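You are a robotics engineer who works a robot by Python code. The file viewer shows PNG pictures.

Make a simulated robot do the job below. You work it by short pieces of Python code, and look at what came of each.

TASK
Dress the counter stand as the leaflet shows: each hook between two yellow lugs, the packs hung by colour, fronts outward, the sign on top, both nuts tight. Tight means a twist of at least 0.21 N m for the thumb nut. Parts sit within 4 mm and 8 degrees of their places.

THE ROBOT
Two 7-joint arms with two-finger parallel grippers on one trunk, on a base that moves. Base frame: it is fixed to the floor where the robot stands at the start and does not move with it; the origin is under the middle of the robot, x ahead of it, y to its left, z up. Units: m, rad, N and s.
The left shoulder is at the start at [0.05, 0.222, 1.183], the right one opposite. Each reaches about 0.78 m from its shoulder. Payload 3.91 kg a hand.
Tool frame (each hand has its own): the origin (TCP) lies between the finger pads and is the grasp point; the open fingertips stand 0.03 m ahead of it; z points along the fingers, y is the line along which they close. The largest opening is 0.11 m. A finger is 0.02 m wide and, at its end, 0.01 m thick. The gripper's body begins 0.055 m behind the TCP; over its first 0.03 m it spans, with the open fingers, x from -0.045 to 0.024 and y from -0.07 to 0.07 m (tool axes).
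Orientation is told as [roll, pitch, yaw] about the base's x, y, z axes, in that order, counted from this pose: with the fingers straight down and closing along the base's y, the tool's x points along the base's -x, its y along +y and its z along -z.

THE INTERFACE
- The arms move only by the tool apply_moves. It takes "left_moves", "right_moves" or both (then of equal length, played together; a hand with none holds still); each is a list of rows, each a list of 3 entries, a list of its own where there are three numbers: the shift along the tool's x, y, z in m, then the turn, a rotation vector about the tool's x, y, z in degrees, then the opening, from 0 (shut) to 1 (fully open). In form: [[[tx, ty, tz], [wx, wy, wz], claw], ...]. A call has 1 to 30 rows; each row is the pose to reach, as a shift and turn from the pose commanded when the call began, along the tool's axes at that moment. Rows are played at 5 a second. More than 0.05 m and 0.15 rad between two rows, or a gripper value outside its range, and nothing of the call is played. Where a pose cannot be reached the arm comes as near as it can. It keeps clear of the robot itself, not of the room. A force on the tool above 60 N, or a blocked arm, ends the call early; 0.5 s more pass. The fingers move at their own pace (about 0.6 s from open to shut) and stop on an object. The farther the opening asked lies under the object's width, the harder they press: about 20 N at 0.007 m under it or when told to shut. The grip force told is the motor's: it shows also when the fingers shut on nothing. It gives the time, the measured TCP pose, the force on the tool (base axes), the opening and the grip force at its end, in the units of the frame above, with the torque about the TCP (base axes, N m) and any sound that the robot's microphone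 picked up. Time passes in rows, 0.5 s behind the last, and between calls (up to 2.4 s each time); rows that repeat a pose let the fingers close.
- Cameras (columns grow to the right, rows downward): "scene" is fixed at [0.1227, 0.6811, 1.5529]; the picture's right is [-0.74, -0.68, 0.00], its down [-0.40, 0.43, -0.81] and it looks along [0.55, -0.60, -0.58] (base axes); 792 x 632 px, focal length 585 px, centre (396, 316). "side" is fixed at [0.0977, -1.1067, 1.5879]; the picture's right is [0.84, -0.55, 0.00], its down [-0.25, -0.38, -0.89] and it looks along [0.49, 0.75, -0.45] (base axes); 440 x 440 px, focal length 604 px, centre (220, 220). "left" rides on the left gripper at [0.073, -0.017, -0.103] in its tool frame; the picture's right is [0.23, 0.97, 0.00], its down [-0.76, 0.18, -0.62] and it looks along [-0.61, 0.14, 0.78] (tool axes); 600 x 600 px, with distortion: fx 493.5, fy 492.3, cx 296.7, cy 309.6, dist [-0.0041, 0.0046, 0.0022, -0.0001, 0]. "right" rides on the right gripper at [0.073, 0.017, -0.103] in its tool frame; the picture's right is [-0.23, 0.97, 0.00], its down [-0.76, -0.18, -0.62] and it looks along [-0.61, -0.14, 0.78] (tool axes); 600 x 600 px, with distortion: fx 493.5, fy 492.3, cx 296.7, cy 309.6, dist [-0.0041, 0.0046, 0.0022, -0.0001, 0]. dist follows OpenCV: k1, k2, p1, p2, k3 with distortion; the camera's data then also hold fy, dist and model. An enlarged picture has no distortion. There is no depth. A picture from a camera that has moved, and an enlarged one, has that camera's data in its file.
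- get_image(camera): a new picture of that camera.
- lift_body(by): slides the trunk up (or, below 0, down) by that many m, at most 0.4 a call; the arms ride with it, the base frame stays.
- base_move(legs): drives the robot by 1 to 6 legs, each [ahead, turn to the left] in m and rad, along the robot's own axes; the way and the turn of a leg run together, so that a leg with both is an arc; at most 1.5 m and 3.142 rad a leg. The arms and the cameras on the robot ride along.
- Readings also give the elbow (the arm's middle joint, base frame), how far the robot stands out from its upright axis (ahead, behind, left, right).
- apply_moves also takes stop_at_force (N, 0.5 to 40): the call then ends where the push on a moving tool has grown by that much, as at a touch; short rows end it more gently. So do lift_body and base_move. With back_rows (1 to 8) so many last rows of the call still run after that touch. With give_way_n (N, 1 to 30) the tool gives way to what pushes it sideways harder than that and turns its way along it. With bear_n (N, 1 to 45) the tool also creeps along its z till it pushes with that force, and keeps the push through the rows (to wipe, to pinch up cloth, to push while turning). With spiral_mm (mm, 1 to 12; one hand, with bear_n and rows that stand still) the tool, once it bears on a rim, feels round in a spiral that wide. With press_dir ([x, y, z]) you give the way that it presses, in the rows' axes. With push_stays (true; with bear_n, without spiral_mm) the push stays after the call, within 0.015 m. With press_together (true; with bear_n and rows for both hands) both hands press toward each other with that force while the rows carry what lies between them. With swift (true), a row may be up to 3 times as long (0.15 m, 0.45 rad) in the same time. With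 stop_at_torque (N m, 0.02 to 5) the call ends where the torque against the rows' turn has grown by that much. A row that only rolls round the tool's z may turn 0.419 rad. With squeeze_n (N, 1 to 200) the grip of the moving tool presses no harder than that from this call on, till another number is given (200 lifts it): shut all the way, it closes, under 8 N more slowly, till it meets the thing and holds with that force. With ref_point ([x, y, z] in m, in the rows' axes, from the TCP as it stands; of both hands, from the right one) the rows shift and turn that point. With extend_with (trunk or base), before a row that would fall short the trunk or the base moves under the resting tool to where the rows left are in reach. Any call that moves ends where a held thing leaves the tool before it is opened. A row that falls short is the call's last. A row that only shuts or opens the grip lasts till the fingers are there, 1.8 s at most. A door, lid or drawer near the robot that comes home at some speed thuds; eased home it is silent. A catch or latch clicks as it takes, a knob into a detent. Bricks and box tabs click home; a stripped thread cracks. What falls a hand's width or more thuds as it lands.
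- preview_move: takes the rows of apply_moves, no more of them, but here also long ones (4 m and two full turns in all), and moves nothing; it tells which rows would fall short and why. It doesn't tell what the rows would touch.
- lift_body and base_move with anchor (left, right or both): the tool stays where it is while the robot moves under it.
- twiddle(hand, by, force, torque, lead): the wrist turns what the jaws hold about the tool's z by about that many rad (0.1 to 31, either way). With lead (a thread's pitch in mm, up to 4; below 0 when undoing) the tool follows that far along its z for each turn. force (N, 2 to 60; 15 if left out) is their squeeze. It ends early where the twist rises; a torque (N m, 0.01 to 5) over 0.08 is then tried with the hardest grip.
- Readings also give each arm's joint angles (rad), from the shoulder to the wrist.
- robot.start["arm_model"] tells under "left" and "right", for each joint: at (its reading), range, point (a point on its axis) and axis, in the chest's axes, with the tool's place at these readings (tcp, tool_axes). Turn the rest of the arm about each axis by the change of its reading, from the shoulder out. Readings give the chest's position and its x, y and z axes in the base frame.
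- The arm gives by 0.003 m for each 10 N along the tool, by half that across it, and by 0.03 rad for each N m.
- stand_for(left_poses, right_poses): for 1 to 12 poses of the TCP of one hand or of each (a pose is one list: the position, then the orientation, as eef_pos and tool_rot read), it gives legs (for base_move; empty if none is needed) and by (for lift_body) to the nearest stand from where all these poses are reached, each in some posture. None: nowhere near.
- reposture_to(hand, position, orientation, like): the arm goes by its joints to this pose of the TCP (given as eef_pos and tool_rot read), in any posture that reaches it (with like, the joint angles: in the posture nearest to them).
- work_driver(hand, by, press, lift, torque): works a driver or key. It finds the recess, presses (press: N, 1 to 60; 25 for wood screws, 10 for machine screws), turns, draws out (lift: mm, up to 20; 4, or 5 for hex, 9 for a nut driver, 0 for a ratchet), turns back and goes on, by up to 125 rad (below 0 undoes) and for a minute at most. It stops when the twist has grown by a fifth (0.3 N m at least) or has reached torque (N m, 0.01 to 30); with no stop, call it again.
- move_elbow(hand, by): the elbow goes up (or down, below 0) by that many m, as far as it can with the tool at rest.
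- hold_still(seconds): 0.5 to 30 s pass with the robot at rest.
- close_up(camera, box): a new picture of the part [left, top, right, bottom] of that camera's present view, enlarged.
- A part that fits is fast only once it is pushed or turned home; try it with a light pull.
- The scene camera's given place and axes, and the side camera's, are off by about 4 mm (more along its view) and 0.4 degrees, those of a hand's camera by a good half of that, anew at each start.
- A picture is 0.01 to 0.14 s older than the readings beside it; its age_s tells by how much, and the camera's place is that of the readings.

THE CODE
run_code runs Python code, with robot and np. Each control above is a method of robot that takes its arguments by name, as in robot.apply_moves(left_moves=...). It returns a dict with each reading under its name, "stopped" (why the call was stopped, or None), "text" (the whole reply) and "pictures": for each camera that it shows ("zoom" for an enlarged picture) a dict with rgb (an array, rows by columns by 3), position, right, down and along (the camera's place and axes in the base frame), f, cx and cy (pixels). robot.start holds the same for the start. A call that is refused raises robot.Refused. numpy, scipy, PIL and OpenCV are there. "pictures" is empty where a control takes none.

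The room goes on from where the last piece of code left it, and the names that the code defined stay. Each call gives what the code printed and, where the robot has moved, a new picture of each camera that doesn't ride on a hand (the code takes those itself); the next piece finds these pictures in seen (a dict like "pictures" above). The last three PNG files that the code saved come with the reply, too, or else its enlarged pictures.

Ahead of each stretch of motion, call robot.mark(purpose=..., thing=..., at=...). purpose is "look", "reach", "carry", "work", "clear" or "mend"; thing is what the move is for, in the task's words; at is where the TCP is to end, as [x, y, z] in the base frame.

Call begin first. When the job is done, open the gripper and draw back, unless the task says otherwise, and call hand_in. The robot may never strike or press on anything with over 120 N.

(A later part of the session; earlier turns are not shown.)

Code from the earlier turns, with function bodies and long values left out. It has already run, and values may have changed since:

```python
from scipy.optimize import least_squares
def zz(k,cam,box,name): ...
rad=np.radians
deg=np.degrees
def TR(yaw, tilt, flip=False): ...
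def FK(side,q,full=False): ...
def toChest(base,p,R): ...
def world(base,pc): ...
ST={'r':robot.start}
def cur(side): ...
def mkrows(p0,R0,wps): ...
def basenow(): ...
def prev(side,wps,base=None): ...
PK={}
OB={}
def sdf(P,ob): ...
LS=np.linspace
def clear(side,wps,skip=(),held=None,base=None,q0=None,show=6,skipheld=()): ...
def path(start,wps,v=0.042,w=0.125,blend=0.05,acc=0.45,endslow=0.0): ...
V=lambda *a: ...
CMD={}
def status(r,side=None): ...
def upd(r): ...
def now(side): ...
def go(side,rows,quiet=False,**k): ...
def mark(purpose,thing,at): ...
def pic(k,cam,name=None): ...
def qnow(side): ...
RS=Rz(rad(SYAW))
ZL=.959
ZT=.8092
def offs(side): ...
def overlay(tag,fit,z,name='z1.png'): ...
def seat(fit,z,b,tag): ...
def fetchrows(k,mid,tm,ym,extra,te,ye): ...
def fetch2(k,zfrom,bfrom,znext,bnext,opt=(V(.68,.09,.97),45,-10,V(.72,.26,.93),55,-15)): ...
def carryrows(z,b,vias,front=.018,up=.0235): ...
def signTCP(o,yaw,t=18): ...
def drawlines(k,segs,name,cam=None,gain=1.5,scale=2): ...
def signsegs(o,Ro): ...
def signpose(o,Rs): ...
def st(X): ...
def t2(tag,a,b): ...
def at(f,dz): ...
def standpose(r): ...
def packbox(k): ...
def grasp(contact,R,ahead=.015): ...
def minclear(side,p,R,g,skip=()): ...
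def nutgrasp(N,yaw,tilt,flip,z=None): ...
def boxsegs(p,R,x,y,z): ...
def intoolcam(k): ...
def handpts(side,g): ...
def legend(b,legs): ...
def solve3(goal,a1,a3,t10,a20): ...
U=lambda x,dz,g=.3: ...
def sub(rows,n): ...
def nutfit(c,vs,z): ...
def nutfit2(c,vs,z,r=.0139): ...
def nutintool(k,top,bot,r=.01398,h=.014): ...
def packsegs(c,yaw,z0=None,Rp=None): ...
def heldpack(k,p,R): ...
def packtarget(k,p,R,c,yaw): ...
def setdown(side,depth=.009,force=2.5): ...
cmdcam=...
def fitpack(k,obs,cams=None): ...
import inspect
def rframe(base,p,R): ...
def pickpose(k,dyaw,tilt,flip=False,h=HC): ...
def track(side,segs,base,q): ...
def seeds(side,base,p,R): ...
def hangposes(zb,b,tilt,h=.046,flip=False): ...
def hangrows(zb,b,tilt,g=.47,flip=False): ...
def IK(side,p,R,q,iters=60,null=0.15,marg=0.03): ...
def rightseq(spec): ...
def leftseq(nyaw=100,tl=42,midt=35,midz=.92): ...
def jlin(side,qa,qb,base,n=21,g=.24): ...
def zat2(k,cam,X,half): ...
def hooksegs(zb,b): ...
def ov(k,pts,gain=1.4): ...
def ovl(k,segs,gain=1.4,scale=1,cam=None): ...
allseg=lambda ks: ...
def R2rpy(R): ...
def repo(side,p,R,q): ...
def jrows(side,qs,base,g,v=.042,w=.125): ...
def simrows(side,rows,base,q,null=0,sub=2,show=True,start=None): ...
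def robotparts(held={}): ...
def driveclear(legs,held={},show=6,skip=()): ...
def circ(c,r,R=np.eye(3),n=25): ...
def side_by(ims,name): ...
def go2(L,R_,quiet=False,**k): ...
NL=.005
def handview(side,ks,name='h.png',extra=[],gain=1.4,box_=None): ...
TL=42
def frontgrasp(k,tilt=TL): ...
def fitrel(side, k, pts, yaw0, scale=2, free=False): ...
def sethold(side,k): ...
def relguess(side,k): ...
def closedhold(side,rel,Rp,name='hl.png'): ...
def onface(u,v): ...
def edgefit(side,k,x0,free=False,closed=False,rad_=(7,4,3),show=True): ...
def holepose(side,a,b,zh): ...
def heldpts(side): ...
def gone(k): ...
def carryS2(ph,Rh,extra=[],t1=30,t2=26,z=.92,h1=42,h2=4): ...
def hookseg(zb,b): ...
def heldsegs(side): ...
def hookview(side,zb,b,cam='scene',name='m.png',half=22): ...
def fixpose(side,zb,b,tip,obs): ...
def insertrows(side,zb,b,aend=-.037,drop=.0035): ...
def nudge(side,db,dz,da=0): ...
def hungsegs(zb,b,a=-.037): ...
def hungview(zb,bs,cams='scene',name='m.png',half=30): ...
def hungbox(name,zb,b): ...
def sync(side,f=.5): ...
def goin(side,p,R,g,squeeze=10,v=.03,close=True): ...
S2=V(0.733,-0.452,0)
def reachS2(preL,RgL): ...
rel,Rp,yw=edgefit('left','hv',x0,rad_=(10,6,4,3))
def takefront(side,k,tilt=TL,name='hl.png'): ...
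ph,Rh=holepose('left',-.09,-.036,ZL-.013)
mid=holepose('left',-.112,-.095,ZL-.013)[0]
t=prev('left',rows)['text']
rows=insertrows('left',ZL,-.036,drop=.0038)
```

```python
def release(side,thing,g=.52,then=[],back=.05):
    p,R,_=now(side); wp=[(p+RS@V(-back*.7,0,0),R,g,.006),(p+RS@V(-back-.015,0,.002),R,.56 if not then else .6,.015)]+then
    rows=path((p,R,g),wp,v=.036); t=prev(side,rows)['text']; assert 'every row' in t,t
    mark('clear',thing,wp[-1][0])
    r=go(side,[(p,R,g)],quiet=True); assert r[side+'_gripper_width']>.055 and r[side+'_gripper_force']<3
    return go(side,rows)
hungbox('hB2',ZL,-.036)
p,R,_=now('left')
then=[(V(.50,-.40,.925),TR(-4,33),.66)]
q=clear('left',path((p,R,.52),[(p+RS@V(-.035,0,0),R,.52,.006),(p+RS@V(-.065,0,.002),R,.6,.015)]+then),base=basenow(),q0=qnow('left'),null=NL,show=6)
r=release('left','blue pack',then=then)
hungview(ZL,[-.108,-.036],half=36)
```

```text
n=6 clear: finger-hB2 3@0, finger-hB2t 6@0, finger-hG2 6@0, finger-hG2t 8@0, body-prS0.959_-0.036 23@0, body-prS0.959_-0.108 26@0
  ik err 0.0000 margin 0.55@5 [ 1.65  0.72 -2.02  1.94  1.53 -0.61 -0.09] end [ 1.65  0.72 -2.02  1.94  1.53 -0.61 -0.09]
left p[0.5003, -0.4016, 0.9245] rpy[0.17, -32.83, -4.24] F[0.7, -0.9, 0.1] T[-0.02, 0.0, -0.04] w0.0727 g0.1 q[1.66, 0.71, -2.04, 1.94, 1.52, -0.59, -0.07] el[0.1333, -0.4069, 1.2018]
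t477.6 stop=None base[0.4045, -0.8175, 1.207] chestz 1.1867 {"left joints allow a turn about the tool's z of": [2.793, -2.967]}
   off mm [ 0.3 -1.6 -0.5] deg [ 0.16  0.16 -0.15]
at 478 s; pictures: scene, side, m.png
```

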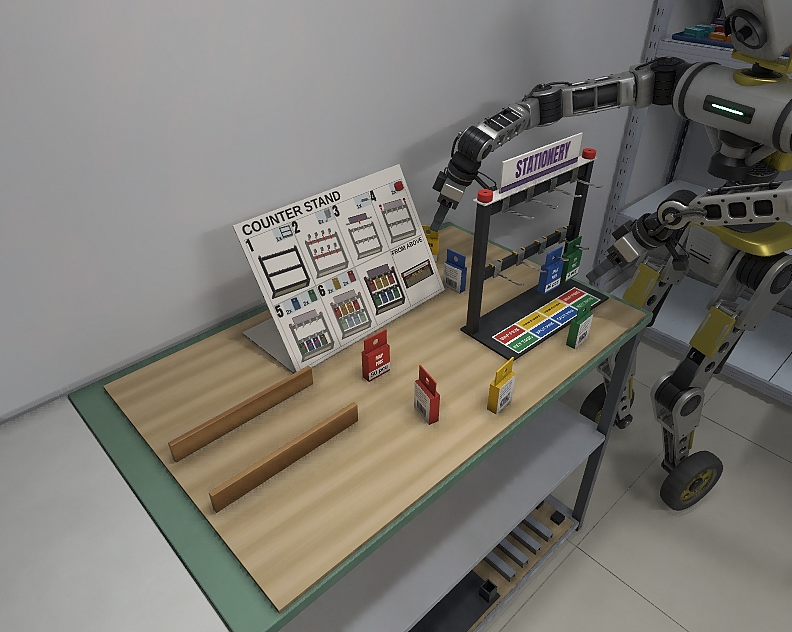

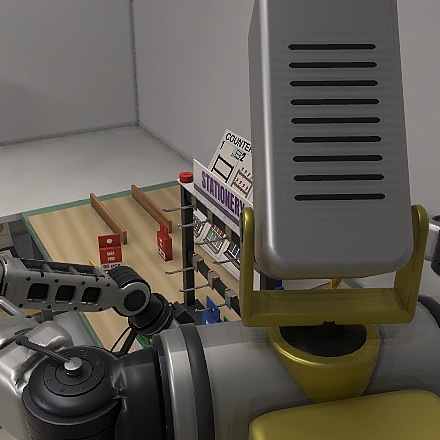

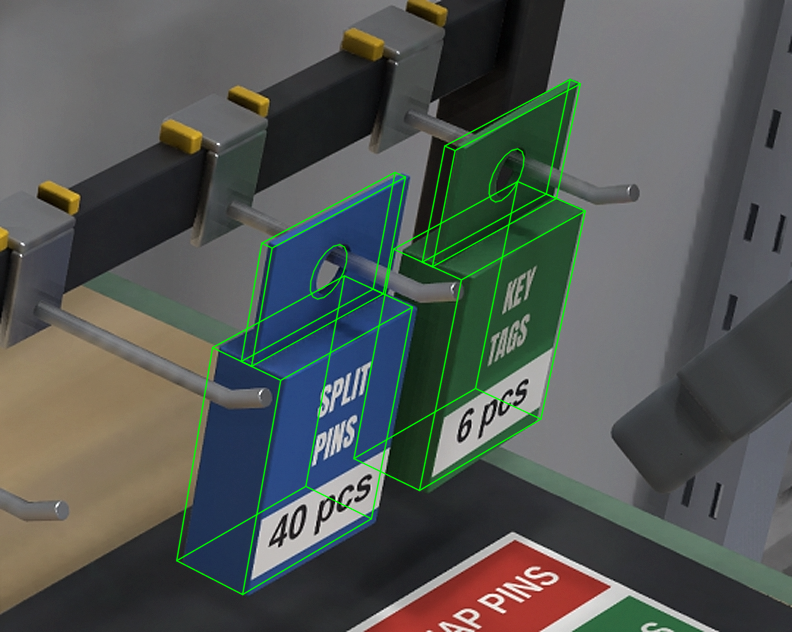

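```python
def elbowq(side,q,dz):
    q=np.array(q,float); t,R_,pts,_=FK(side,q,True); z1=pts[3][2]+dz
    for it in range(200):
        t_,Rt,pts,axs=FK(side,q,True); J=np.vstack([np.cross(axs,t_-pts).T,.3*axs.T]); n=np.linalg.svd(J)[2][-1]
        d=(FK(side,q+n*1e-3,True)[2][3][2]-pts[3][2])/1e-3; e=z1-pts[3][2]
        if abs(e)<1e-3 or abs(d)<.005: break
        q=IK(side,t,R_,q+n*np.clip(e/d,-.03,.03),iters=3,null=0)[0]
    return q
b0=basenow(); sync('right'); pg,Rg=pickpose('Y2',90,21); S2yaw=61
ps,Rs=packtarget('Y2',pg,Rg,S2,S2yaw)
AHB=.019
for dz in(-.06,-.09):
    q=elbowq('right',qnow('right'),dz); print('dz',dz,q.round(2))
    q=clear('right',path(now('right'),[(pg,Rg,.38)]),base=b0,q0=q,null=NL,show=3)
    rowsC=path((pg,Rg,.18),[(pg+V(-.004,-.008,.022),Rg,.18,.012),(ps+V(0,0,.022),Rs,.18,.012),(ps+V(0,0,.006),Rs,.18)],endslow=.3)
    q=clear('right',rowsC,held=heldpack('Y2',pg,Rg),base=b0,q0=q,null=NL,show=4,skip=('Y2','Y2t'),skipheld=('table',)); print('    elbow',world(b0,FK('right',q,True)[2])[3].round(3))
    PK['S']=dict(c=S2,yaw=S2yaw); packbox('S')
    pB1,RB1=frontgrasp('B1',42); preB=pB1-RB1[:,2]*.05
    rowsR=path((ps,Rs,.38),[(ps-Rs[:,2]*.07+V(0,0,.012),Rs,.38,.025),(V(.79,-.36,.965),TR(105,35),.66,.04),(preB,RB1,.66)],endslow=.3)
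    q=clear('right',rowsR,base=b0,q0=q,null=NL,show=5,skip=('Y2','Y2t'))
    q=clear('right',path((preB,RB1,.66),[(pB1,RB1,.66)]),base=b0,q0=q,null=NL,show=5,skip=('Y2','Y2t'))
gone('S')
```

```text
dz -0.06 [ 1.1   0.36 -0.76  0.95  0.52 -1.57  1.  ]
  n=4 clear: finger-Y2 11@1, body-Y2t 16@3, finger-Y2t 19@0
  ik err 0.0000 margin 0.47@0 [ 1.09  0.35 -0.76  0.92  0.52 -1.54  1.  ] end [ 1.1   0.27 -0.78  0.63  0.5  -1.31  0.93]
  n=21 clear: body-leaflet 34@0, finger-table 34@20, elbow-wall 43@18, body-B1t 48@0
  ik err 0.0000 margin 0.56@3 [ 0.96  0.45 -0.77  1.1   0.61 -1.44  0.77] end [ 0.77  0.75 -0.89  1.67  1.28 -1.41 -0.75]
    elbow [ 0.871 -0.766  1.032]
  n=14 clear: finger-S 11@0, finger-St 15@3, cam-St 17@13, finger-B1t 20@13, finger-B1 24@13
  ik err 0.0000 margin 0.48@2 [ 0.86  0.83 -0.82  1.75  1.39 -1.52 -0.7 ] end [ 0.81  0.52 -0.8   1.41  0.69 -1.02  0.28]
  n=4 clear: finger-B1 10@2, finger-B1t 10@1, finger-leaflet 11@3, cam-St 16@0, cam-S 30@2
  ik err 0.0000 margin 0.79@3 [ 0.85  0.39 -0.83  1.14  0.69 -0.89  0.19] end [ 0.85  0.39 -0.83  1.14  0.69 -0.89  0.19]
dz -0.09 [ 0.99  0.19 -0.33  0.95  0.12 -1.63  0.8 ]
  n=4 clear: finger-Y2 11@1, body-Y2t 16@3, finger-Y2t 19@0
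  ik err 0.0000 margin 0.40@0 [ 0.99  0.18 -0.33  0.92  0.12 -1.61  0.81] end [ 1.03  0.15 -0.34  0.63  0.11 -1.36  0.79]
  n=21 clear: finger-S -6@17, held-S -6@17, finger-St -1@16, held-St 2@18
  ik err 0.0000 margin 0.32@18 [ 0.58  0.55 -0.49  1.68  1.04 -1.69 -0.81] end [ 0.56  0.55 -0.51  1.67  1.04 -1.66 -0.86]
    elbow [ 0.823 -0.765  0.976]
  n=14 clear: finger-S 11@0, finger-St 15@3, cam-St 17@13, finger-B1t 20@13, finger-B1 24@13
  ik err 0.0000 margin 0.21@2 [ 0.65  0.61 -0.44  1.75  1.15 -1.79 -0.79] end [ 0.65  0.3  -0.42  1.41  0.49 -1.17  0.03]
  n=4 clear: finger-B1 10@2, finger-B1t 10@1, finger-leaflet 11@3, cam-St 16@0, cam-S 30@2
  ik err 0.0000 margin 0.62@3 [ 0.72  0.22 -0.45  1.14  0.48 -1.01 -0.04] end [ 0.72  0.22 -0.45  1.14  0.48 -1.01 -0.04]
at 478 s; pictures: none, as the robot has not moved
```

```python
mark('reach','yellow pack',pg)
r=robot.move_elbow(hand='right',by=-0.065); upd(r); status(r,'right'); print(offs('right')[0])
sync('right')
w=goin('right',pg,Rg,.38); assert w and .015<w<.023
held=heldpack('Y2',pg,Rg); gone('Y2')
rowsC=path((pg,Rg,0),[(pg+V(-.004,-.008,.022),Rg,0,.012),(ps+V(0,0,.022),Rs,0,.012),(ps+V(0,0,.006),Rs,0)],endslow=.3)
q=clear('right',[(a,b_,.18) for a,b_,_ in rowsC],held=held,base=basenow(),q0=qnow('right'),null=NL,show=5,skipheld=('table',))
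gap=sdf(world(basenow(),FK('right',q,True)[2])[3][None],OB['wall'])[0]-.075; print('gap',gap); assert gap>.03
t=prev('right',rowsC)['text']; print(t); assert 'every row' in t
mark('carry','yellow pack',ps); r=go('right',rowsC); assert not r['stopped']
r=setdown('right',depth=.0105,force=2.5)
PK['Y2'].update(c=S2.copy(),yaw=S2yaw); packbox('Y2')
zat2('ss','scene',S2+V(0,0,ZT+.046),24); drawlines('ss',allseg(['Y2']),'m.png',scale=1)
```

```text
right p[0.8939, -0.3262, 0.9355] rpy[-0.11, -20.8, 28.53] F[-0.4, 0.0, -0.6] T[-0.01, 0.01, 0.03] w0.0414 g0.1 q[1.11, 0.36, -0.77, 0.95, 0.53, -1.57, 1.01] el[0.8099, -0.6442, 1.0705]
t479.0 stop=None base[0.4045, -0.8175, 1.207] chestz 1.1854 
[0.0007 0.001  0.0006]
right p[0.9138, -0.3159, 0.8705] rpy[-0.11, -20.91, 28.65] F[0.1, -0.1, -1.1] T[-0.02, -0.02, -0.01] w0.0196 g9.7 q[1.1, 0.27, -0.78, 0.64, 0.5, -1.33, 0.93] el[0.79, -0.6284, 1.0695]
t482.2 stop=None base[0.4045, -0.8175, 1.207] chestz 1.1854 {'left_mean force': [0.15, 0.06, 0.16], 'right_mean force': [-0.04, -0.03, -0.02], "right joints allow a turn about the tool's z of": [2.269, -4.014]}
   off mm [-0.9  0.1  1.3] deg [-0.14  0.03 -0.11]
  n=21 clear: body-leaflet 34@0, finger-table 34@20, elbow-wall 43@18, body-B1t 48@0, upper-wall 56@18
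  ik err 0.0000 margin 0.56@3 [ 0.96  0.45 -0.77  1.1   0.61 -1.45  0.77] end [ 0.77  0.75 -0.89  1.67  1.28 -1.41 -0.75]
gap 0.04550904938037499
every row is in reach
right p[0.7375, -0.4548, 0.8752] rpy[0.0, -21.03, 151.2] F[-0.8, 0.5, -0.2] T[0.01, 0.01, 0.0] w0.0196 g9.7 q[0.76, 0.75, -0.87, 1.67, 1.27, -1.43, -0.76] el[0.8707, -0.7652, 1.0288]
t486.8 stop=None base[0.4045, -0.8175, 1.207] chestz 1.1839 {"right joints allow a turn about the tool's z of": [4.189, -2.269]}
   off mm [-0.2 -0.2 -0. ] deg [0.01 0.02 0.2 ]
setdown drop 0.0049 stopped [1.1, -0.3, 1.1] w 0.0196 9.6
at 488 s; pictures: scene, side, m.png
```

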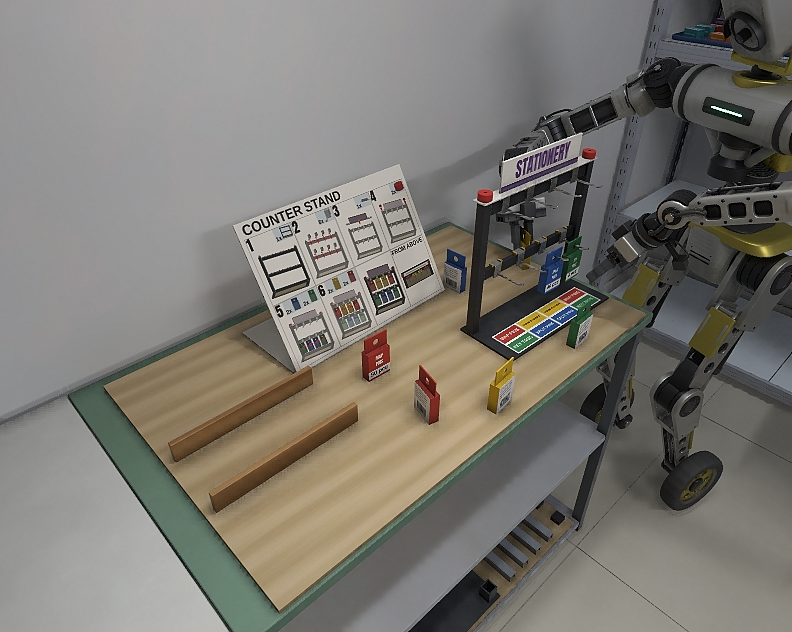

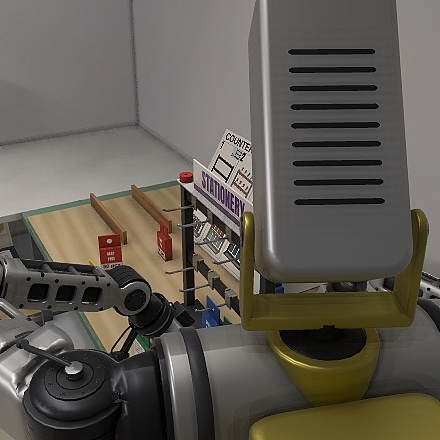

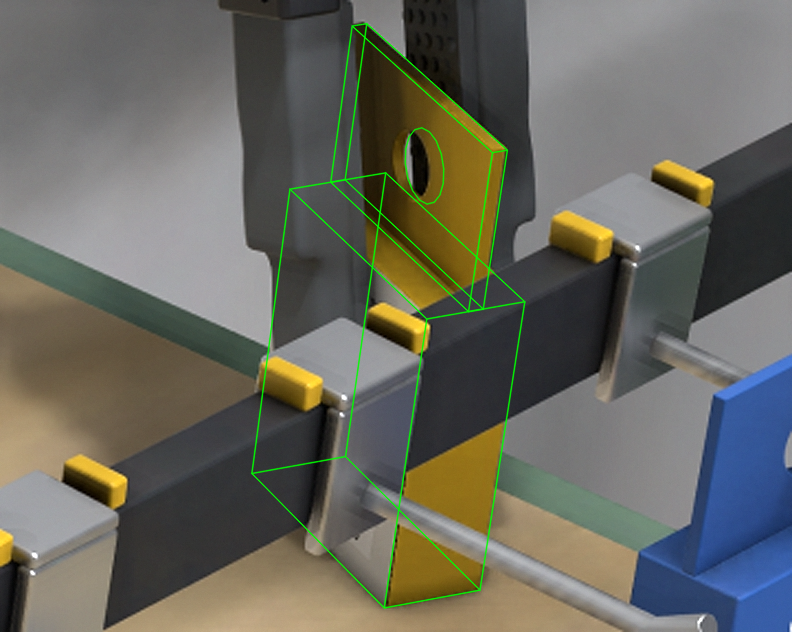

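```python
b0=basenow(); sync('right'); sync('left'); p,R,_=now('right')
pB1,RB1=frontgrasp('B1',42); preB=pB1-RB1[:,2]*.05
wR=(V(.797,-.325,.955),TR(94,38),.66)
rowsR=path((p,R,.38),[(p-R[:,2]*.07+V(0,0,.012),R,.38,.025),wR],endslow=.3)
q=clear('right',rowsR,base=b0,q0=qnow('right'),null=NL,show=5)
pgL,RgL=frontgrasp('Y2'); preL=pgL-RgL[:,2]*.05
rowsL=reachS2(preL,RgL); qL=clear('left',rowsL,base=b0,q0=qnow('left'),null=NL,show=4)
LL=[now('left')]*2+rowsL; n=len(LL); RR=rowsR+[rowsR[-1]]*(n-len(rowsR))
t=robot.preview_move(left_moves=mkrows(*cur('left'),LL),right_moves=mkrows(*cur('right'),RR))['text']; print(t); assert 'every row' in t
mark('clear','yellow pack',wR[0])
r=go('right',[(p,R,.38)],quiet=True); assert r['right_gripper_width']>.036
mark('reach','yellow pack',pgL)
r=go2(LL,rowsR)
def findpack(side,k,name='hl.png'):
    pic('hv',side); x0=relguess(side,k); x0[:3]-=offs(side)[0]*.6
    rel,Rp,yw=edgefit(side,'hv',x0,rad_=(10,6,4,3)); print('pack by cmd',now(side)[0]+rel,'by meas',cur(side)[0]+rel,'model',PK[k]['c'])
    drawlines('hv',packsegs(now(side)[0]+rel,0,z0=1,Rp=Rp),name,cam=cmdcam('hv'),gain=1.6); return rel,yw
def adopt(side,k,rel,yw):
    PK[k].update(c=(now(side)[0]+rel)*[1,1,0],yaw=yw); packbox(k); CMD[side]=(now(side)[0]+V(0,0,ZT-(now(side)[0]+rel)[2]),now(side)[1])
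rel,yw=findpack('left','Y2')
handview('right',['B1'],'hr.png')
```

```text
n=13 clear: finger-Y2 11@0, finger-Y2t 14@3, body-Y2t 28@0, elbow-wall 28@2, finger-table 39@0
  ik err 0.0000 margin 0.46@2 [ 0.85  0.82 -0.79  1.75  1.38 -1.55 -0.7 ] end [ 0.88  0.59 -0.75  1.51  0.86 -1.21  0.16]
  n=14 clear: finger-Y2t 20@13, finger-postR 22@6, finger-Y2 24@13, body-postR 24@11
  ik err 0.0000 margin 0.13@13 [ 1.43 -0.27 -1.91  1.47  0.72 -1.39  1.84] end [ 1.43 -0.27 -1.91  1.47  0.72 -1.39  1.84]
every row is in reach
left off mm [-0.5 -1.  -0.1]
right off mm [-0.9 -0.2 -1.6]
left p[0.7101, -0.4934, 0.9064] rpy[0.11, -42.28, 60.68] F[-0.1, 0.9, 0.2] T[-0.03, -0.03, 0.01] w0.0727 g0.0 q[1.45, -0.28, -1.92, 1.47, 0.73, -1.39, 1.84] el[0.4121, -0.4718, 1.1409]
right p[0.7961, -0.3252, 0.9534] rpy[0.11, -38.1, 94.08] F[0.2, -0.3, -0.1] T[0.0, 0.02, -0.02] w0.0725 g0.1 q[0.86, 0.58, -0.72, 1.52, 0.85, -1.22, 0.14] el[0.8485, -0.718, 1.0258]
t492.5 stop=None base[0.4045, -0.8175, 1.207] chestz 1.1824 {"left joints allow a turn about the tool's z of": [5.061, -1.92], "right joints allow a turn about the tool's z of": [2.793, -3.316]}
edgefit rel [ 23.1  41.8 -97.8] yaw 61.1 roll/pitch [0. 0.] inliers 45/52
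pack by cmd [ 0.7337 -0.4506  0.8087] by meas [ 0.7332 -0.4516  0.8086] model [ 0.733 -0.452  0.   ]
at 493 s; pictures: scene, side, hl.png, hr.png
```

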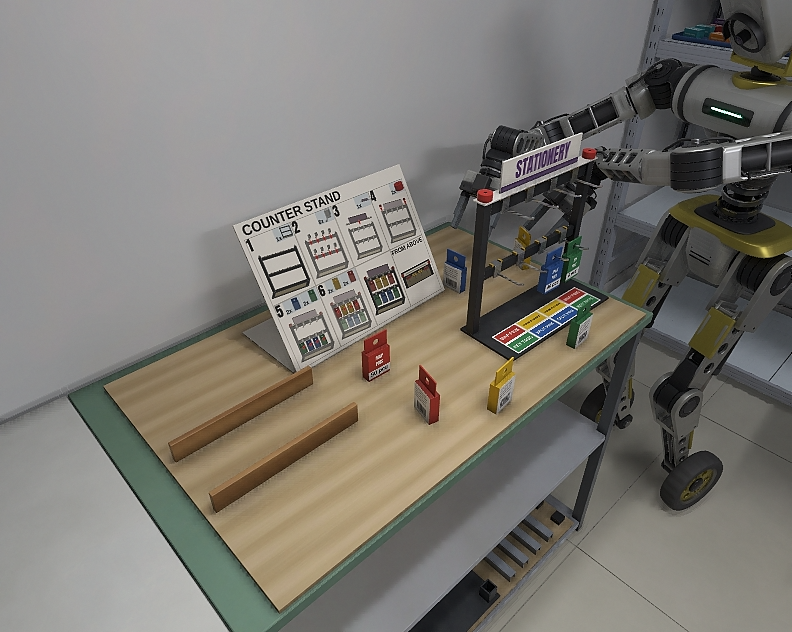

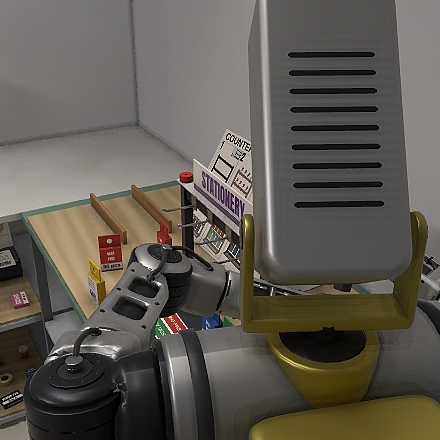

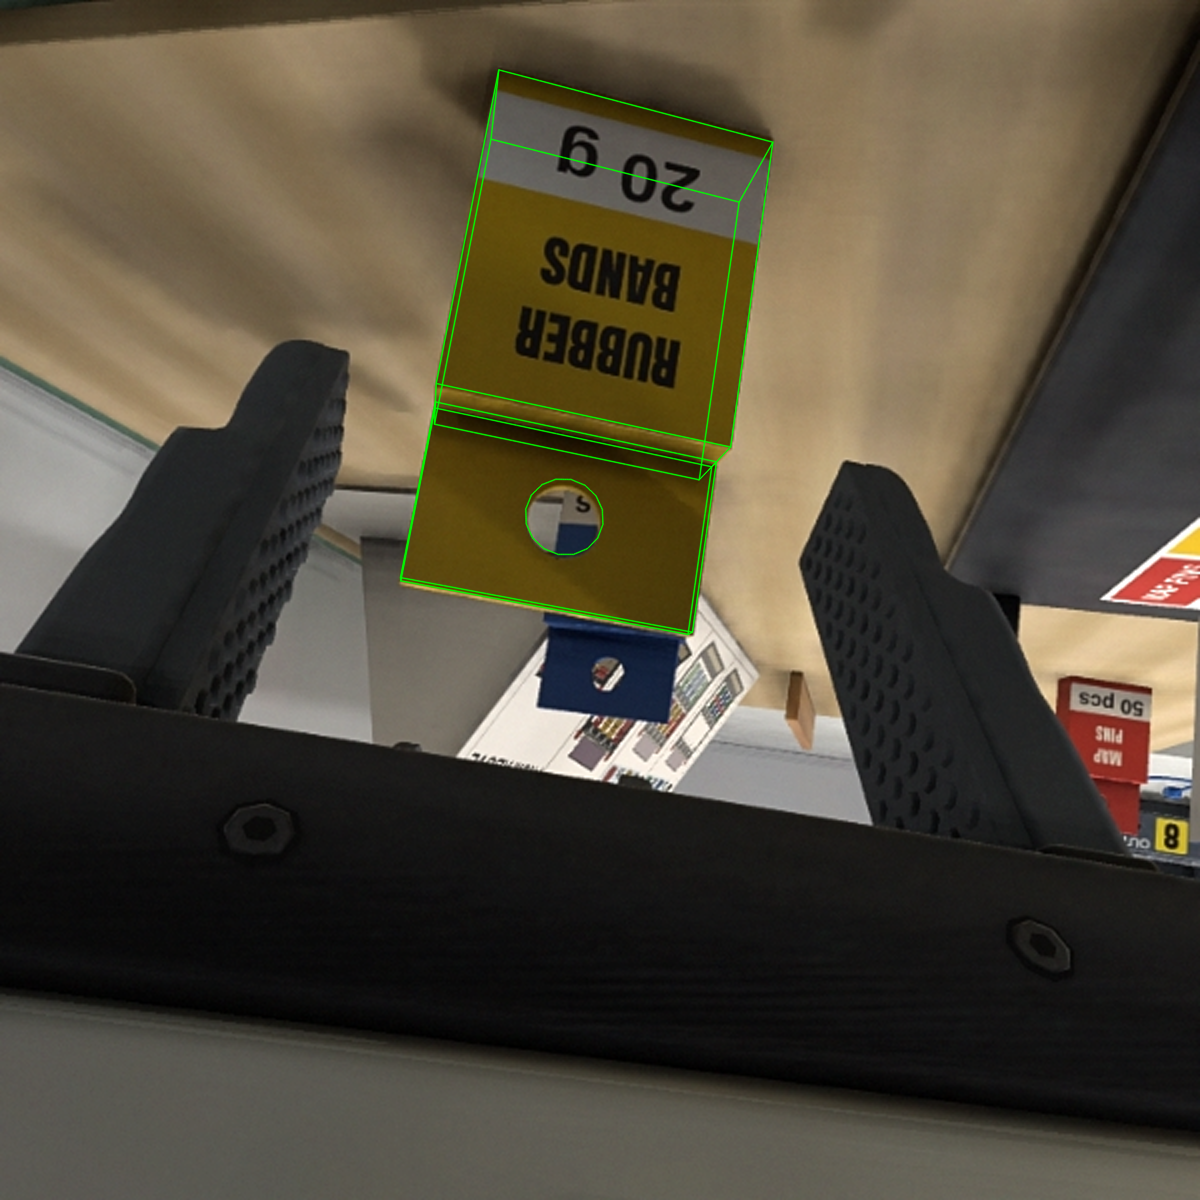

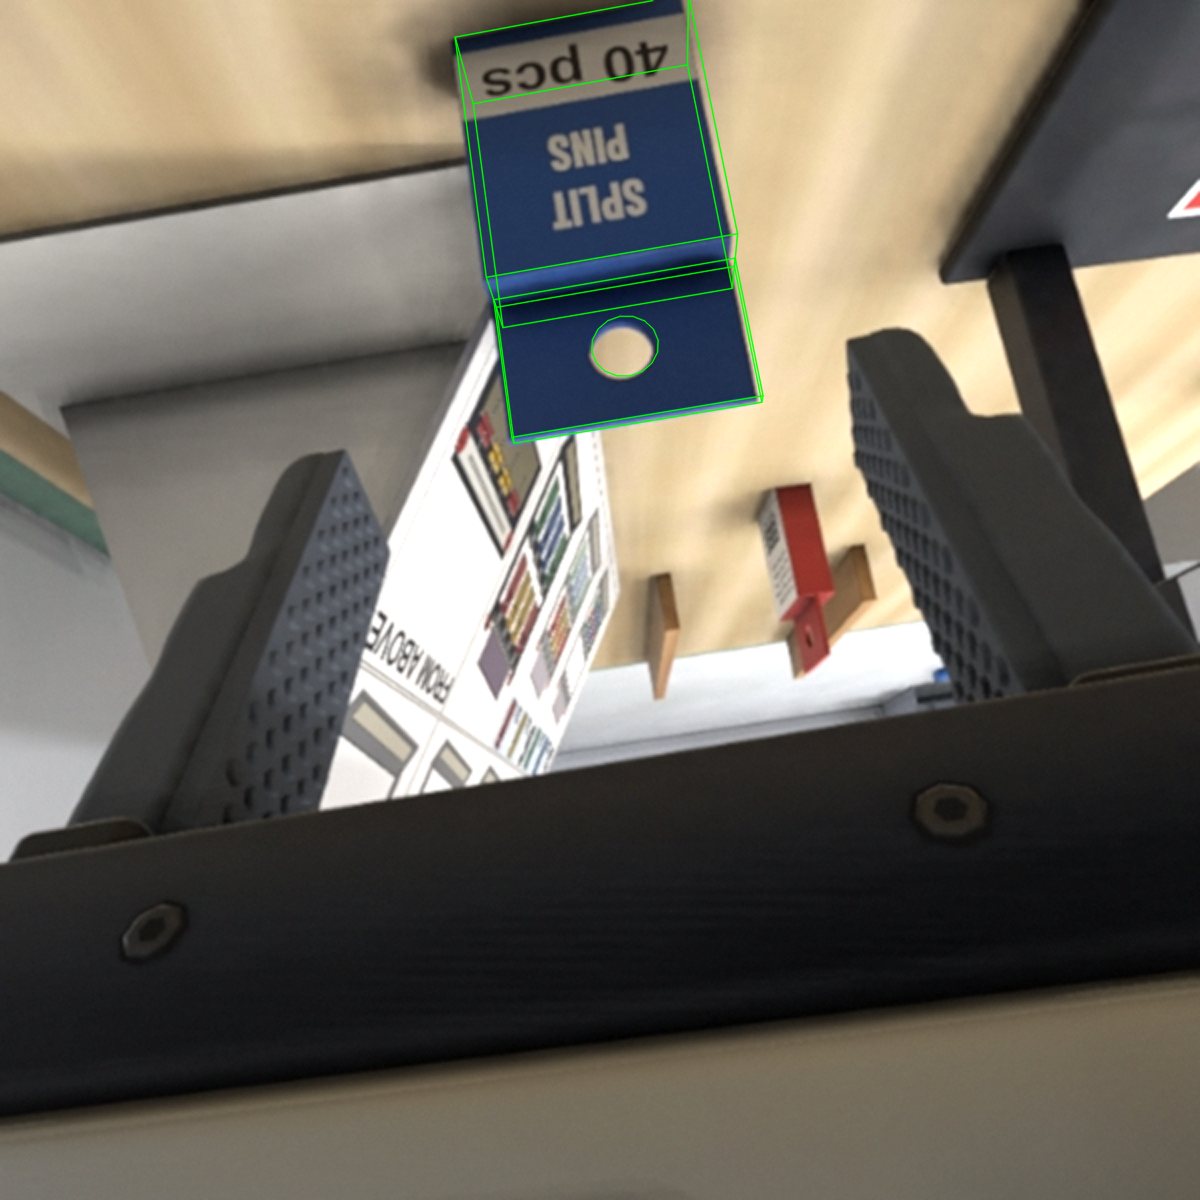

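```python
adopt('left','Y2',rel,yw); takefront('left','Y2'); sync('left')
b0=basenow(); H0=deg(b0[2])
def rf(x,y,z,h,t,b=None):
    b=b or basenow(); p_=world(b,V(x,y,0)); p_[2]=z; return p_,TR(h+deg(b[2]),t)
p,R,_=now('left')
rowsL=path((p,R,0),[(p+V(-.008,-.022,.03),R,0,.02),rf(.335,-.10,.93,-18,24)+(0,),rf(.335,.08,.95,-18,22)+(0,),rf(.43,.25,.99,-5,42)+(0,)])
qL=clear('left',[(a,b_,.47) for a,b_,_ in rowsL],held=heldpts('left'),base=b0,q0=qnow('left'),null=NL,show=5,skipheld=('table',)); print(prev('left',rowsL)['text'])
print('elbow',FK('left',qL,True)[2][3].round(3))
for dz in(-.1,-.15,-.2):
    q=elbowq('left',qL,dz); print(dz,q.round(2),FK('left',q,True)[2][3].round(3))
print('RIGHT')
pB1,RB1=frontgrasp('B1',42); preB=pB1-RB1[:,2]*.045
q=clear('right',path(now('right'),[(preB,RB1,.66,.02),(pB1,RB1,.66)]),base=b0,q0=qnow('right'),null=NL,show=4)
held=heldpack('B1',pB1,RB1)
rowsR=path((pB1,RB1,0),[(pB1+V(0,-.02,.035),RB1,0,.02),rf(.41,-.235,.95,12,42)+(0,)])
qR=clear('right',[(a,b_,.47) for a,b_,_ in rowsR],held=held,base=b0,q0=q,null=NL,show=5,skip=('B1','B1t'),skipheld=('table',)); print('elbow',FK('right',qR,True)[2][3].round(3))
```

```text
edgefit rel [  6.    9.9 -58.9] yaw 61.3 roll/pitch [0. 0.] inliers 39/52
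   nominal [  6.1  11.1 -60.1]
left p[0.7277, -0.4619, 0.8678] rpy[0.11, -42.17, 60.73] F[0.4, -0.6, -0.1] T[-0.02, -0.03, 0.01] w0.0511 g7.8 q[1.37, -0.31, -1.98, 1.26, 0.7, -1.24, 1.78] el[0.4176, -0.4794, 1.1196]
t495.0 stop=None base[0.4045, -0.8175, 1.207] chestz 1.1836 {'left_mean force': [0.1, -0.11, -0.02], 'right_mean force': [-0.18, 0.28, -0.05], "left joints allow a turn about the tool's z of": [4.887, -1.92]}
   off mm [ 0.1 -0.2 -1.5] deg [ 0.19 -0.01 -0.27]
edgefit rel [  5.8  10.5 -59.1] yaw 60.7 roll/pitch [0. 0.] inliers 37/52
   before, centred [  5.6  10.1 -58.9]
   in tool [30.6  0.  52. ]
  n=15 clear: body-postR 16@2, finger-postR 17@3, held-postR 28@3, fore-postR 29@0, fore-strip 35@0
  ik err 0.0000 margin 0.09@10 [ 1.66  0.91 -1.9   2.43  0.88 -1.26  1.43] end [ 1.68  1.28 -1.91  2.35  0.72 -1.05  1.25]
every row is in reach
elbow [0.154 0.502 0.005]
-0.1 [ 0.61  1.18 -0.73  2.35  0.7  -1.29  0.95] [ 0.135  0.492 -0.095]
-0.15 [ 0.38  1.02 -0.44  2.35  0.66 -1.41  0.8 ] [ 0.128  0.471 -0.145]
-0.2 [ 0.26  0.82 -0.25  2.35  0.59 -1.54  0.62] [ 0.123  0.436 -0.195]
RIGHT
  n=5 clear: finger-B1 10@3, finger-B1t 11@3, finger-leaflet 11@4, finger-table 31@4
  ik err 0.0000 margin 0.78@4 [ 0.84  0.38 -0.78  1.15  0.67 -0.91  0.17] end [ 0.84  0.38 -0.78  1.15  0.67 -0.91  0.17]
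  n=9 clear: elbow-wall 12@8, finger-leaflet 15@0, held-leaflet 20@0, upper-wall 25@8, held-lfoot 26@0
  ik err 0.0000 margin 0.14@8 [ 0.26  1.09 -0.51  2.38  0.59 -1.21  0.78] end [ 0.26  1.09 -0.51  2.38  0.59 -1.21  0.78]
elbow [ 0.104 -0.481 -0.137]
at 495 s; pictures: scene, side, hl.png
```

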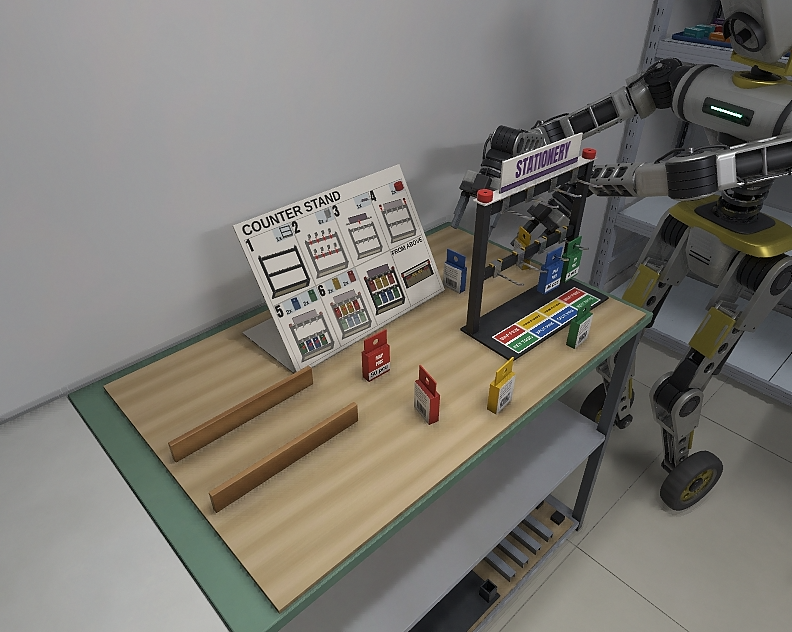

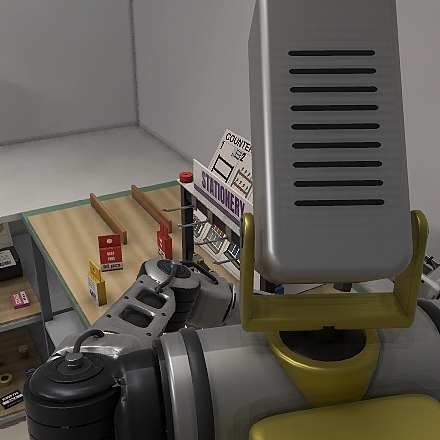

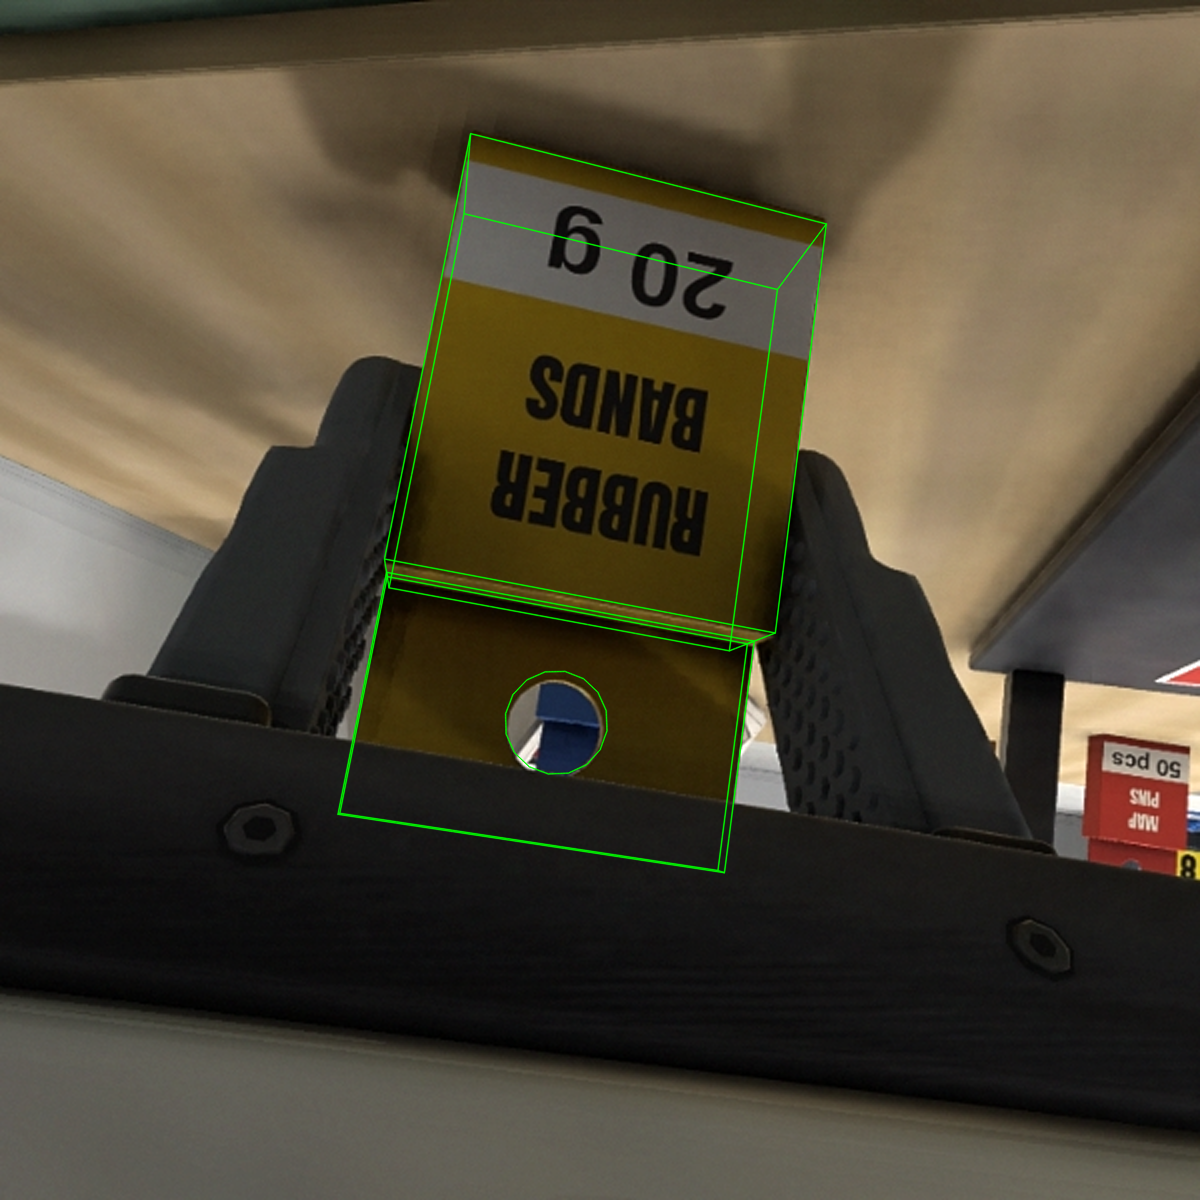

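```python
zz('w','scene',[590,170,792,420],'shelf.png')
ob=OB['shelf']; c,h,R_=ob
segs=[[c*[1,1,0]+R_@V(x,h[1],z) for x in(-.7,.7)] for z in(0,.2,.4,.6,.8)]+[[V(x,y,0) for x in(-.3,1.0)] for y in(-1.2,-1.3)]
drawlines('w',segs,'shelf.png',scale=2,gain=1.3)
```

```text
at 495 s; pictures: shelf.png
```

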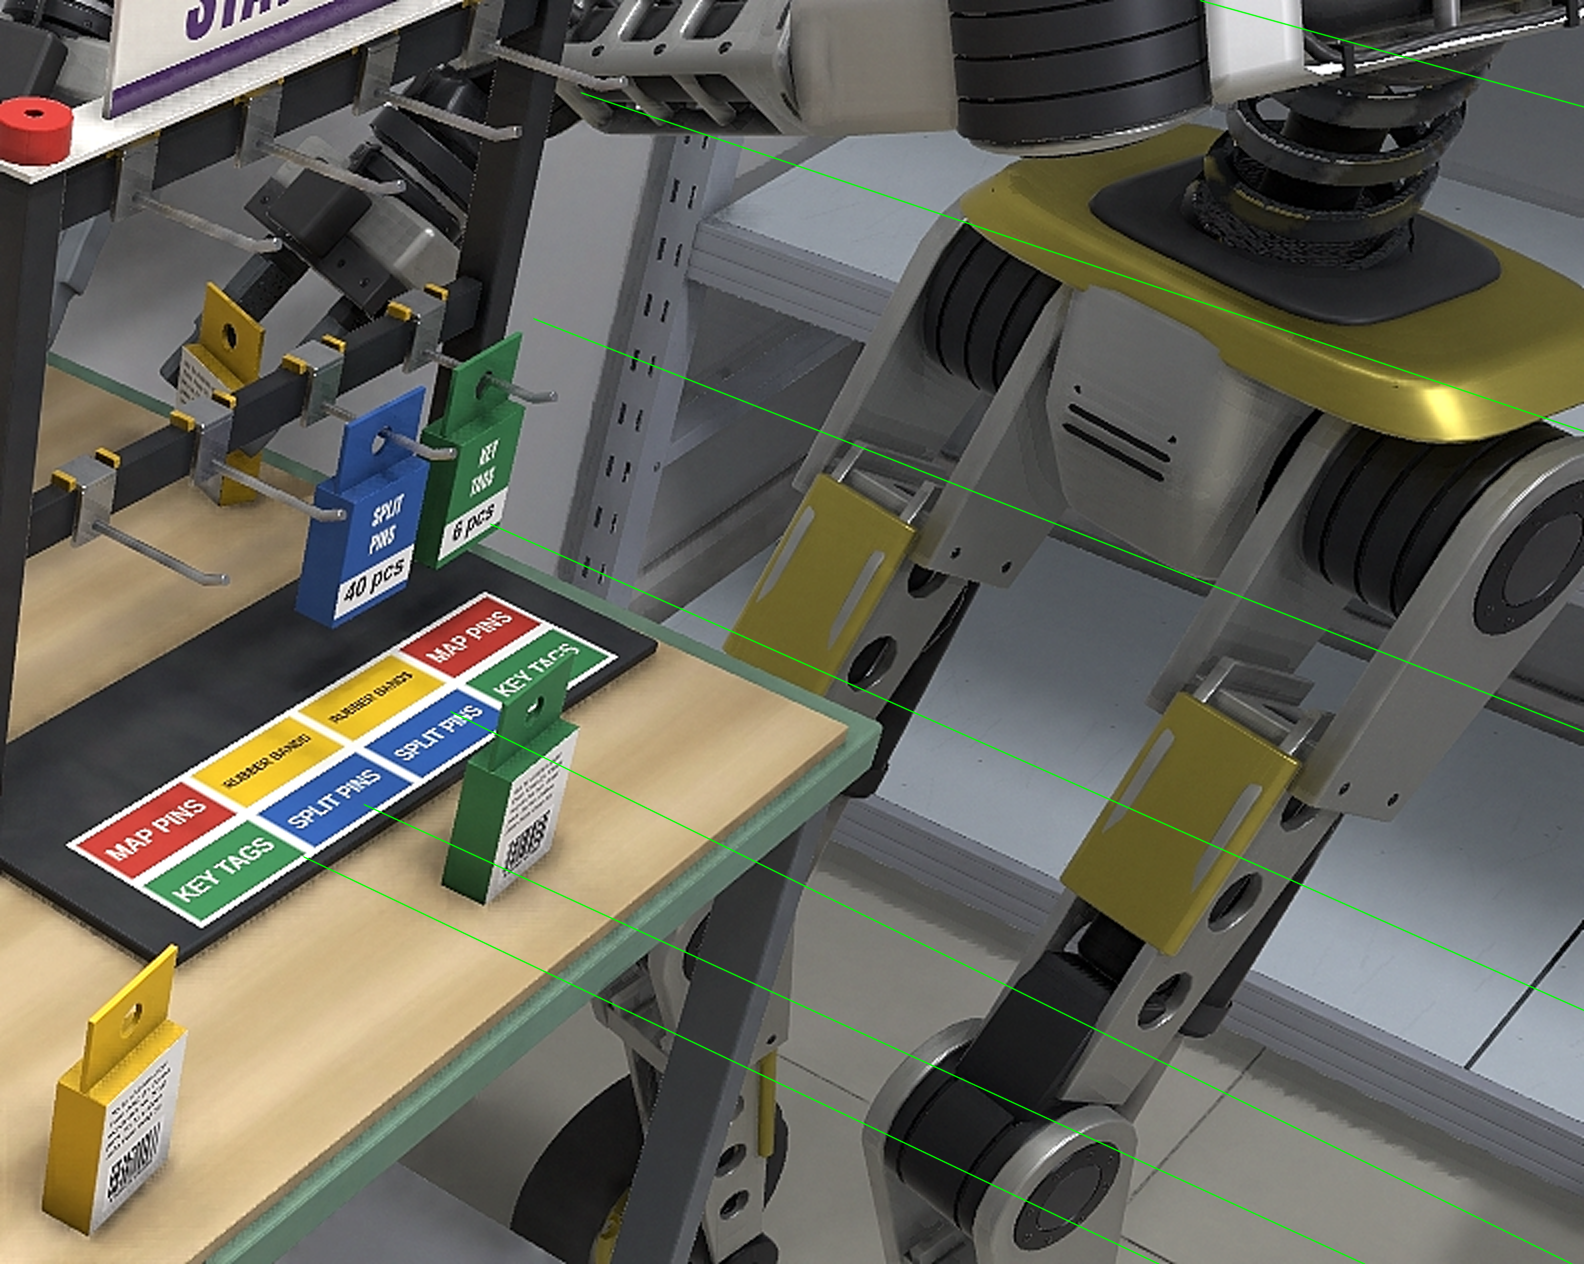

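```python
def robotparts(held={},Q=None):
    b=basenow(); out={}
    for side in('left','right'):
        if Q and side in Q: q=Q[side]; pc,Rc=FK(side,q); g_=.47
        else: q=qnow(side); p_,R_=cur(side); g_=ST['r'][side+'_gripper_width']/.11; pc,Rc=toChest(b,p_,R_)
        for k,(P_,r_) in handpts(side,g_).items(): out[side[0]+'.'+k]=(P_@Rc.T+pc,r_)
        if side in held: out[side[0]+'.held']=(held[side]@Rc.T+pc,0)
        pts=FK(side,q,True)[2]; out[side[0]+'.upper']=(LS(pts[1],pts[3],6),.065); out[side[0]+'.fore']=(LS(pts[3],pts[5],8),.055); out[side[0]+'.elbow']=(pts[3:4],.075)
    out['base']=(V([0,0,-.5]),.293); return out
exec(inspect.getsource(driveclear).replace("skip=()):","skip=(),Q=None):").replace("robotparts(held)","robotparts(held,Q)"))
for dz in(0,-.04,-.06):
    q=elbowq('right',qnow('right'),dz)
    q=clear('right',path(now('right'),[(preB,RB1,.66,.02),(pB1,RB1,.66)]),base=b0,q0=q,null=NL,show=1)
    rowsR=path((pB1,RB1,0),[(pB1+V(0,-.02,.035),RB1,0,.02),rf(.43,-.19,.93,12,42)+(0,)])
    qR=clear('right',[(a,b_,.47) for a,b_,_ in rowsR],held=held,base=b0,q0=q,null=NL,show=6,skip=('B1','B1t'),skipheld=('table',)); print(dz,'elbow',FK('right',qR,True)[2][3].round(3))
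    if dz==-.04: qRt=qR
PF=V(.105,-.205,rad(-5)); b=ST['r']['robot x, y, heading']
def backlegs(v,a0=.07,t1=-50,R2=.30,hb=-75): return [[-a0,0],[-.03,rad(t1)],[-R2*abs(rad(hb)-b[2]-rad(t1)),rad(hb)-b[2]-rad(t1)],[v[0],0],[0,PF[2]-rad(hb)],[v[1],0]]
for kw in(dict(),dict(a0=.05,t1=-65,R2=.32,hb=-80),dict(a0=.05,t1=-75,R2=.36,hb=-85)):
    s=least_squares(lambda v:(legend(b,backlegs(v,**kw))[0]-PF)[:2],[-.4,.1]); legs=backlegs(s.x,**kw); print(np.round(legs,3).tolist())
    driveclear(legs,{'left':heldpts('left'),'right':held},Q={'left':qL,'right':qRt},show=8,skip=('B1','B1t'))
```

```text
n=5 clear: finger-B1 10@3
  ik err 0.0000 margin 0.78@4 [ 0.84  0.38 -0.78  1.15  0.67 -0.91  0.17] end [ 0.84  0.38 -0.78  1.15  0.67 -0.91  0.17]
  n=8 clear: finger-leaflet 15@0, held-leaflet 20@0, held-lfoot 26@0, finger-table 40@0, elbow-wall 43@7, finger-lfoot 51@0
  ik err 0.0000 margin 0.23@7 [ 0.36  0.86 -0.66  2.29  0.45 -1.32  0.76] end [ 0.36  0.86 -0.66  2.29  0.45 -1.32  0.76]
0 elbow [ 0.137 -0.44  -0.184]
  n=5 clear: finger-B1 10@3
  ik err 0.0000 margin 0.64@4 [ 0.73  0.24 -0.48  1.15  0.5  -1.01 -0.01] end [ 0.73  0.24 -0.48  1.15  0.5  -1.01 -0.01]
  n=8 clear: finger-leaflet 15@0, held-leaflet 20@0, held-lfoot 26@0, finger-table 40@0, finger-lfoot 51@0, body-postR 59@6
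  ik err 0.0000 margin 0.23@7 [ 0.15  0.56 -0.34  2.29  0.36 -1.46  0.43] end [ 0.15  0.56 -0.34  2.29  0.36 -1.46  0.43]
-0.04 elbow [ 0.107 -0.374 -0.251]
  n=5 clear: finger-B1 10@3
  ik err 0.0000 margin 0.52@4 [ 0.68  0.12 -0.27  1.15  0.37 -1.07 -0.16] end [ 0.68  0.12 -0.27  1.15  0.37 -1.07 -0.16]
  n=8 clear: finger-leaflet 15@0, held-leaflet 20@0, held-lfoot 26@0, finger-table 40@0, finger-lfoot 51@0, body-postR 59@6
  ik err 0.0000 margin 0.23@7 [ 0.07  0.3  -0.18  2.29  0.26 -1.55  0.17] end [ 0.07  0.3  -0.18  2.29  0.26 -1.55  0.17]
-0.06 elbow [ 0.091 -0.306 -0.283]
[[-0.07, 0.0], [-0.03, -0.873], [-0.493, -1.643], [-0.534, 0.0], [0.0, 1.222], [0.274, 0.0]]
end [ 0.105 -0.205] -5.0 l.finger-postR -7@16, l.body-postR -6@18, l.held-postR -5@16, l.finger-barL -2@17, l.held-barL 3@17, l.held-hG2t 3@16, l.held-prS0.959_-0.108 8@15, l.finger-hG2t 9@16
   room: base-table 23@59, r.elbow-shelf 39@22, r.upper-shelf 49@22, r.fore-shelf 59@22, r.held-table 61@0
[[-0.05, 0.0], [-0.03, -1.134], [-0.47, -1.469], [-0.432, 0.0], [0.0, 1.309], [0.155, 0.0]]
end [ 0.105 -0.205] -5.0 l.body-postR -6@15, l.fore-nutR -6@19, l.finger-postR -3@16, l.flange-postR -3@16, l.finger-barL -2@15, l.elbow-nutR -2@23, l.finger-hkS0.959_-0.108 -1@15, l.held-hkS0.959_-0.108 -0@15
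   room: base-table 23@59, r.held-table 61@0, r.elbow-shelf 81@21, r.upper-shelf 91@21, r.finger-table 92@0
[[-0.05, 0.0], [-0.03, -1.309], [-0.497, -1.382], [-0.357, 0.0], [0.0, 1.396], [0.096, 0.0]]
end [ 0.105 -0.205] -5.0 l.elbow-sign -35@20, l.upper-sign -25@20, l.fore-sign -17@19, l.elbow-nutR -13@22, l.body-postR -10@14, l.fore-nutR -9@19, l.elbow-studR -8@22, l.finger-postR -7@15
   room: base-table 23@59, r.held-table 61@0, r.elbow-shelf 87@20, r.finger-table 92@0, r.finger-wall 93@15
at 495 s; pictures: none, as the robot has not moved
```

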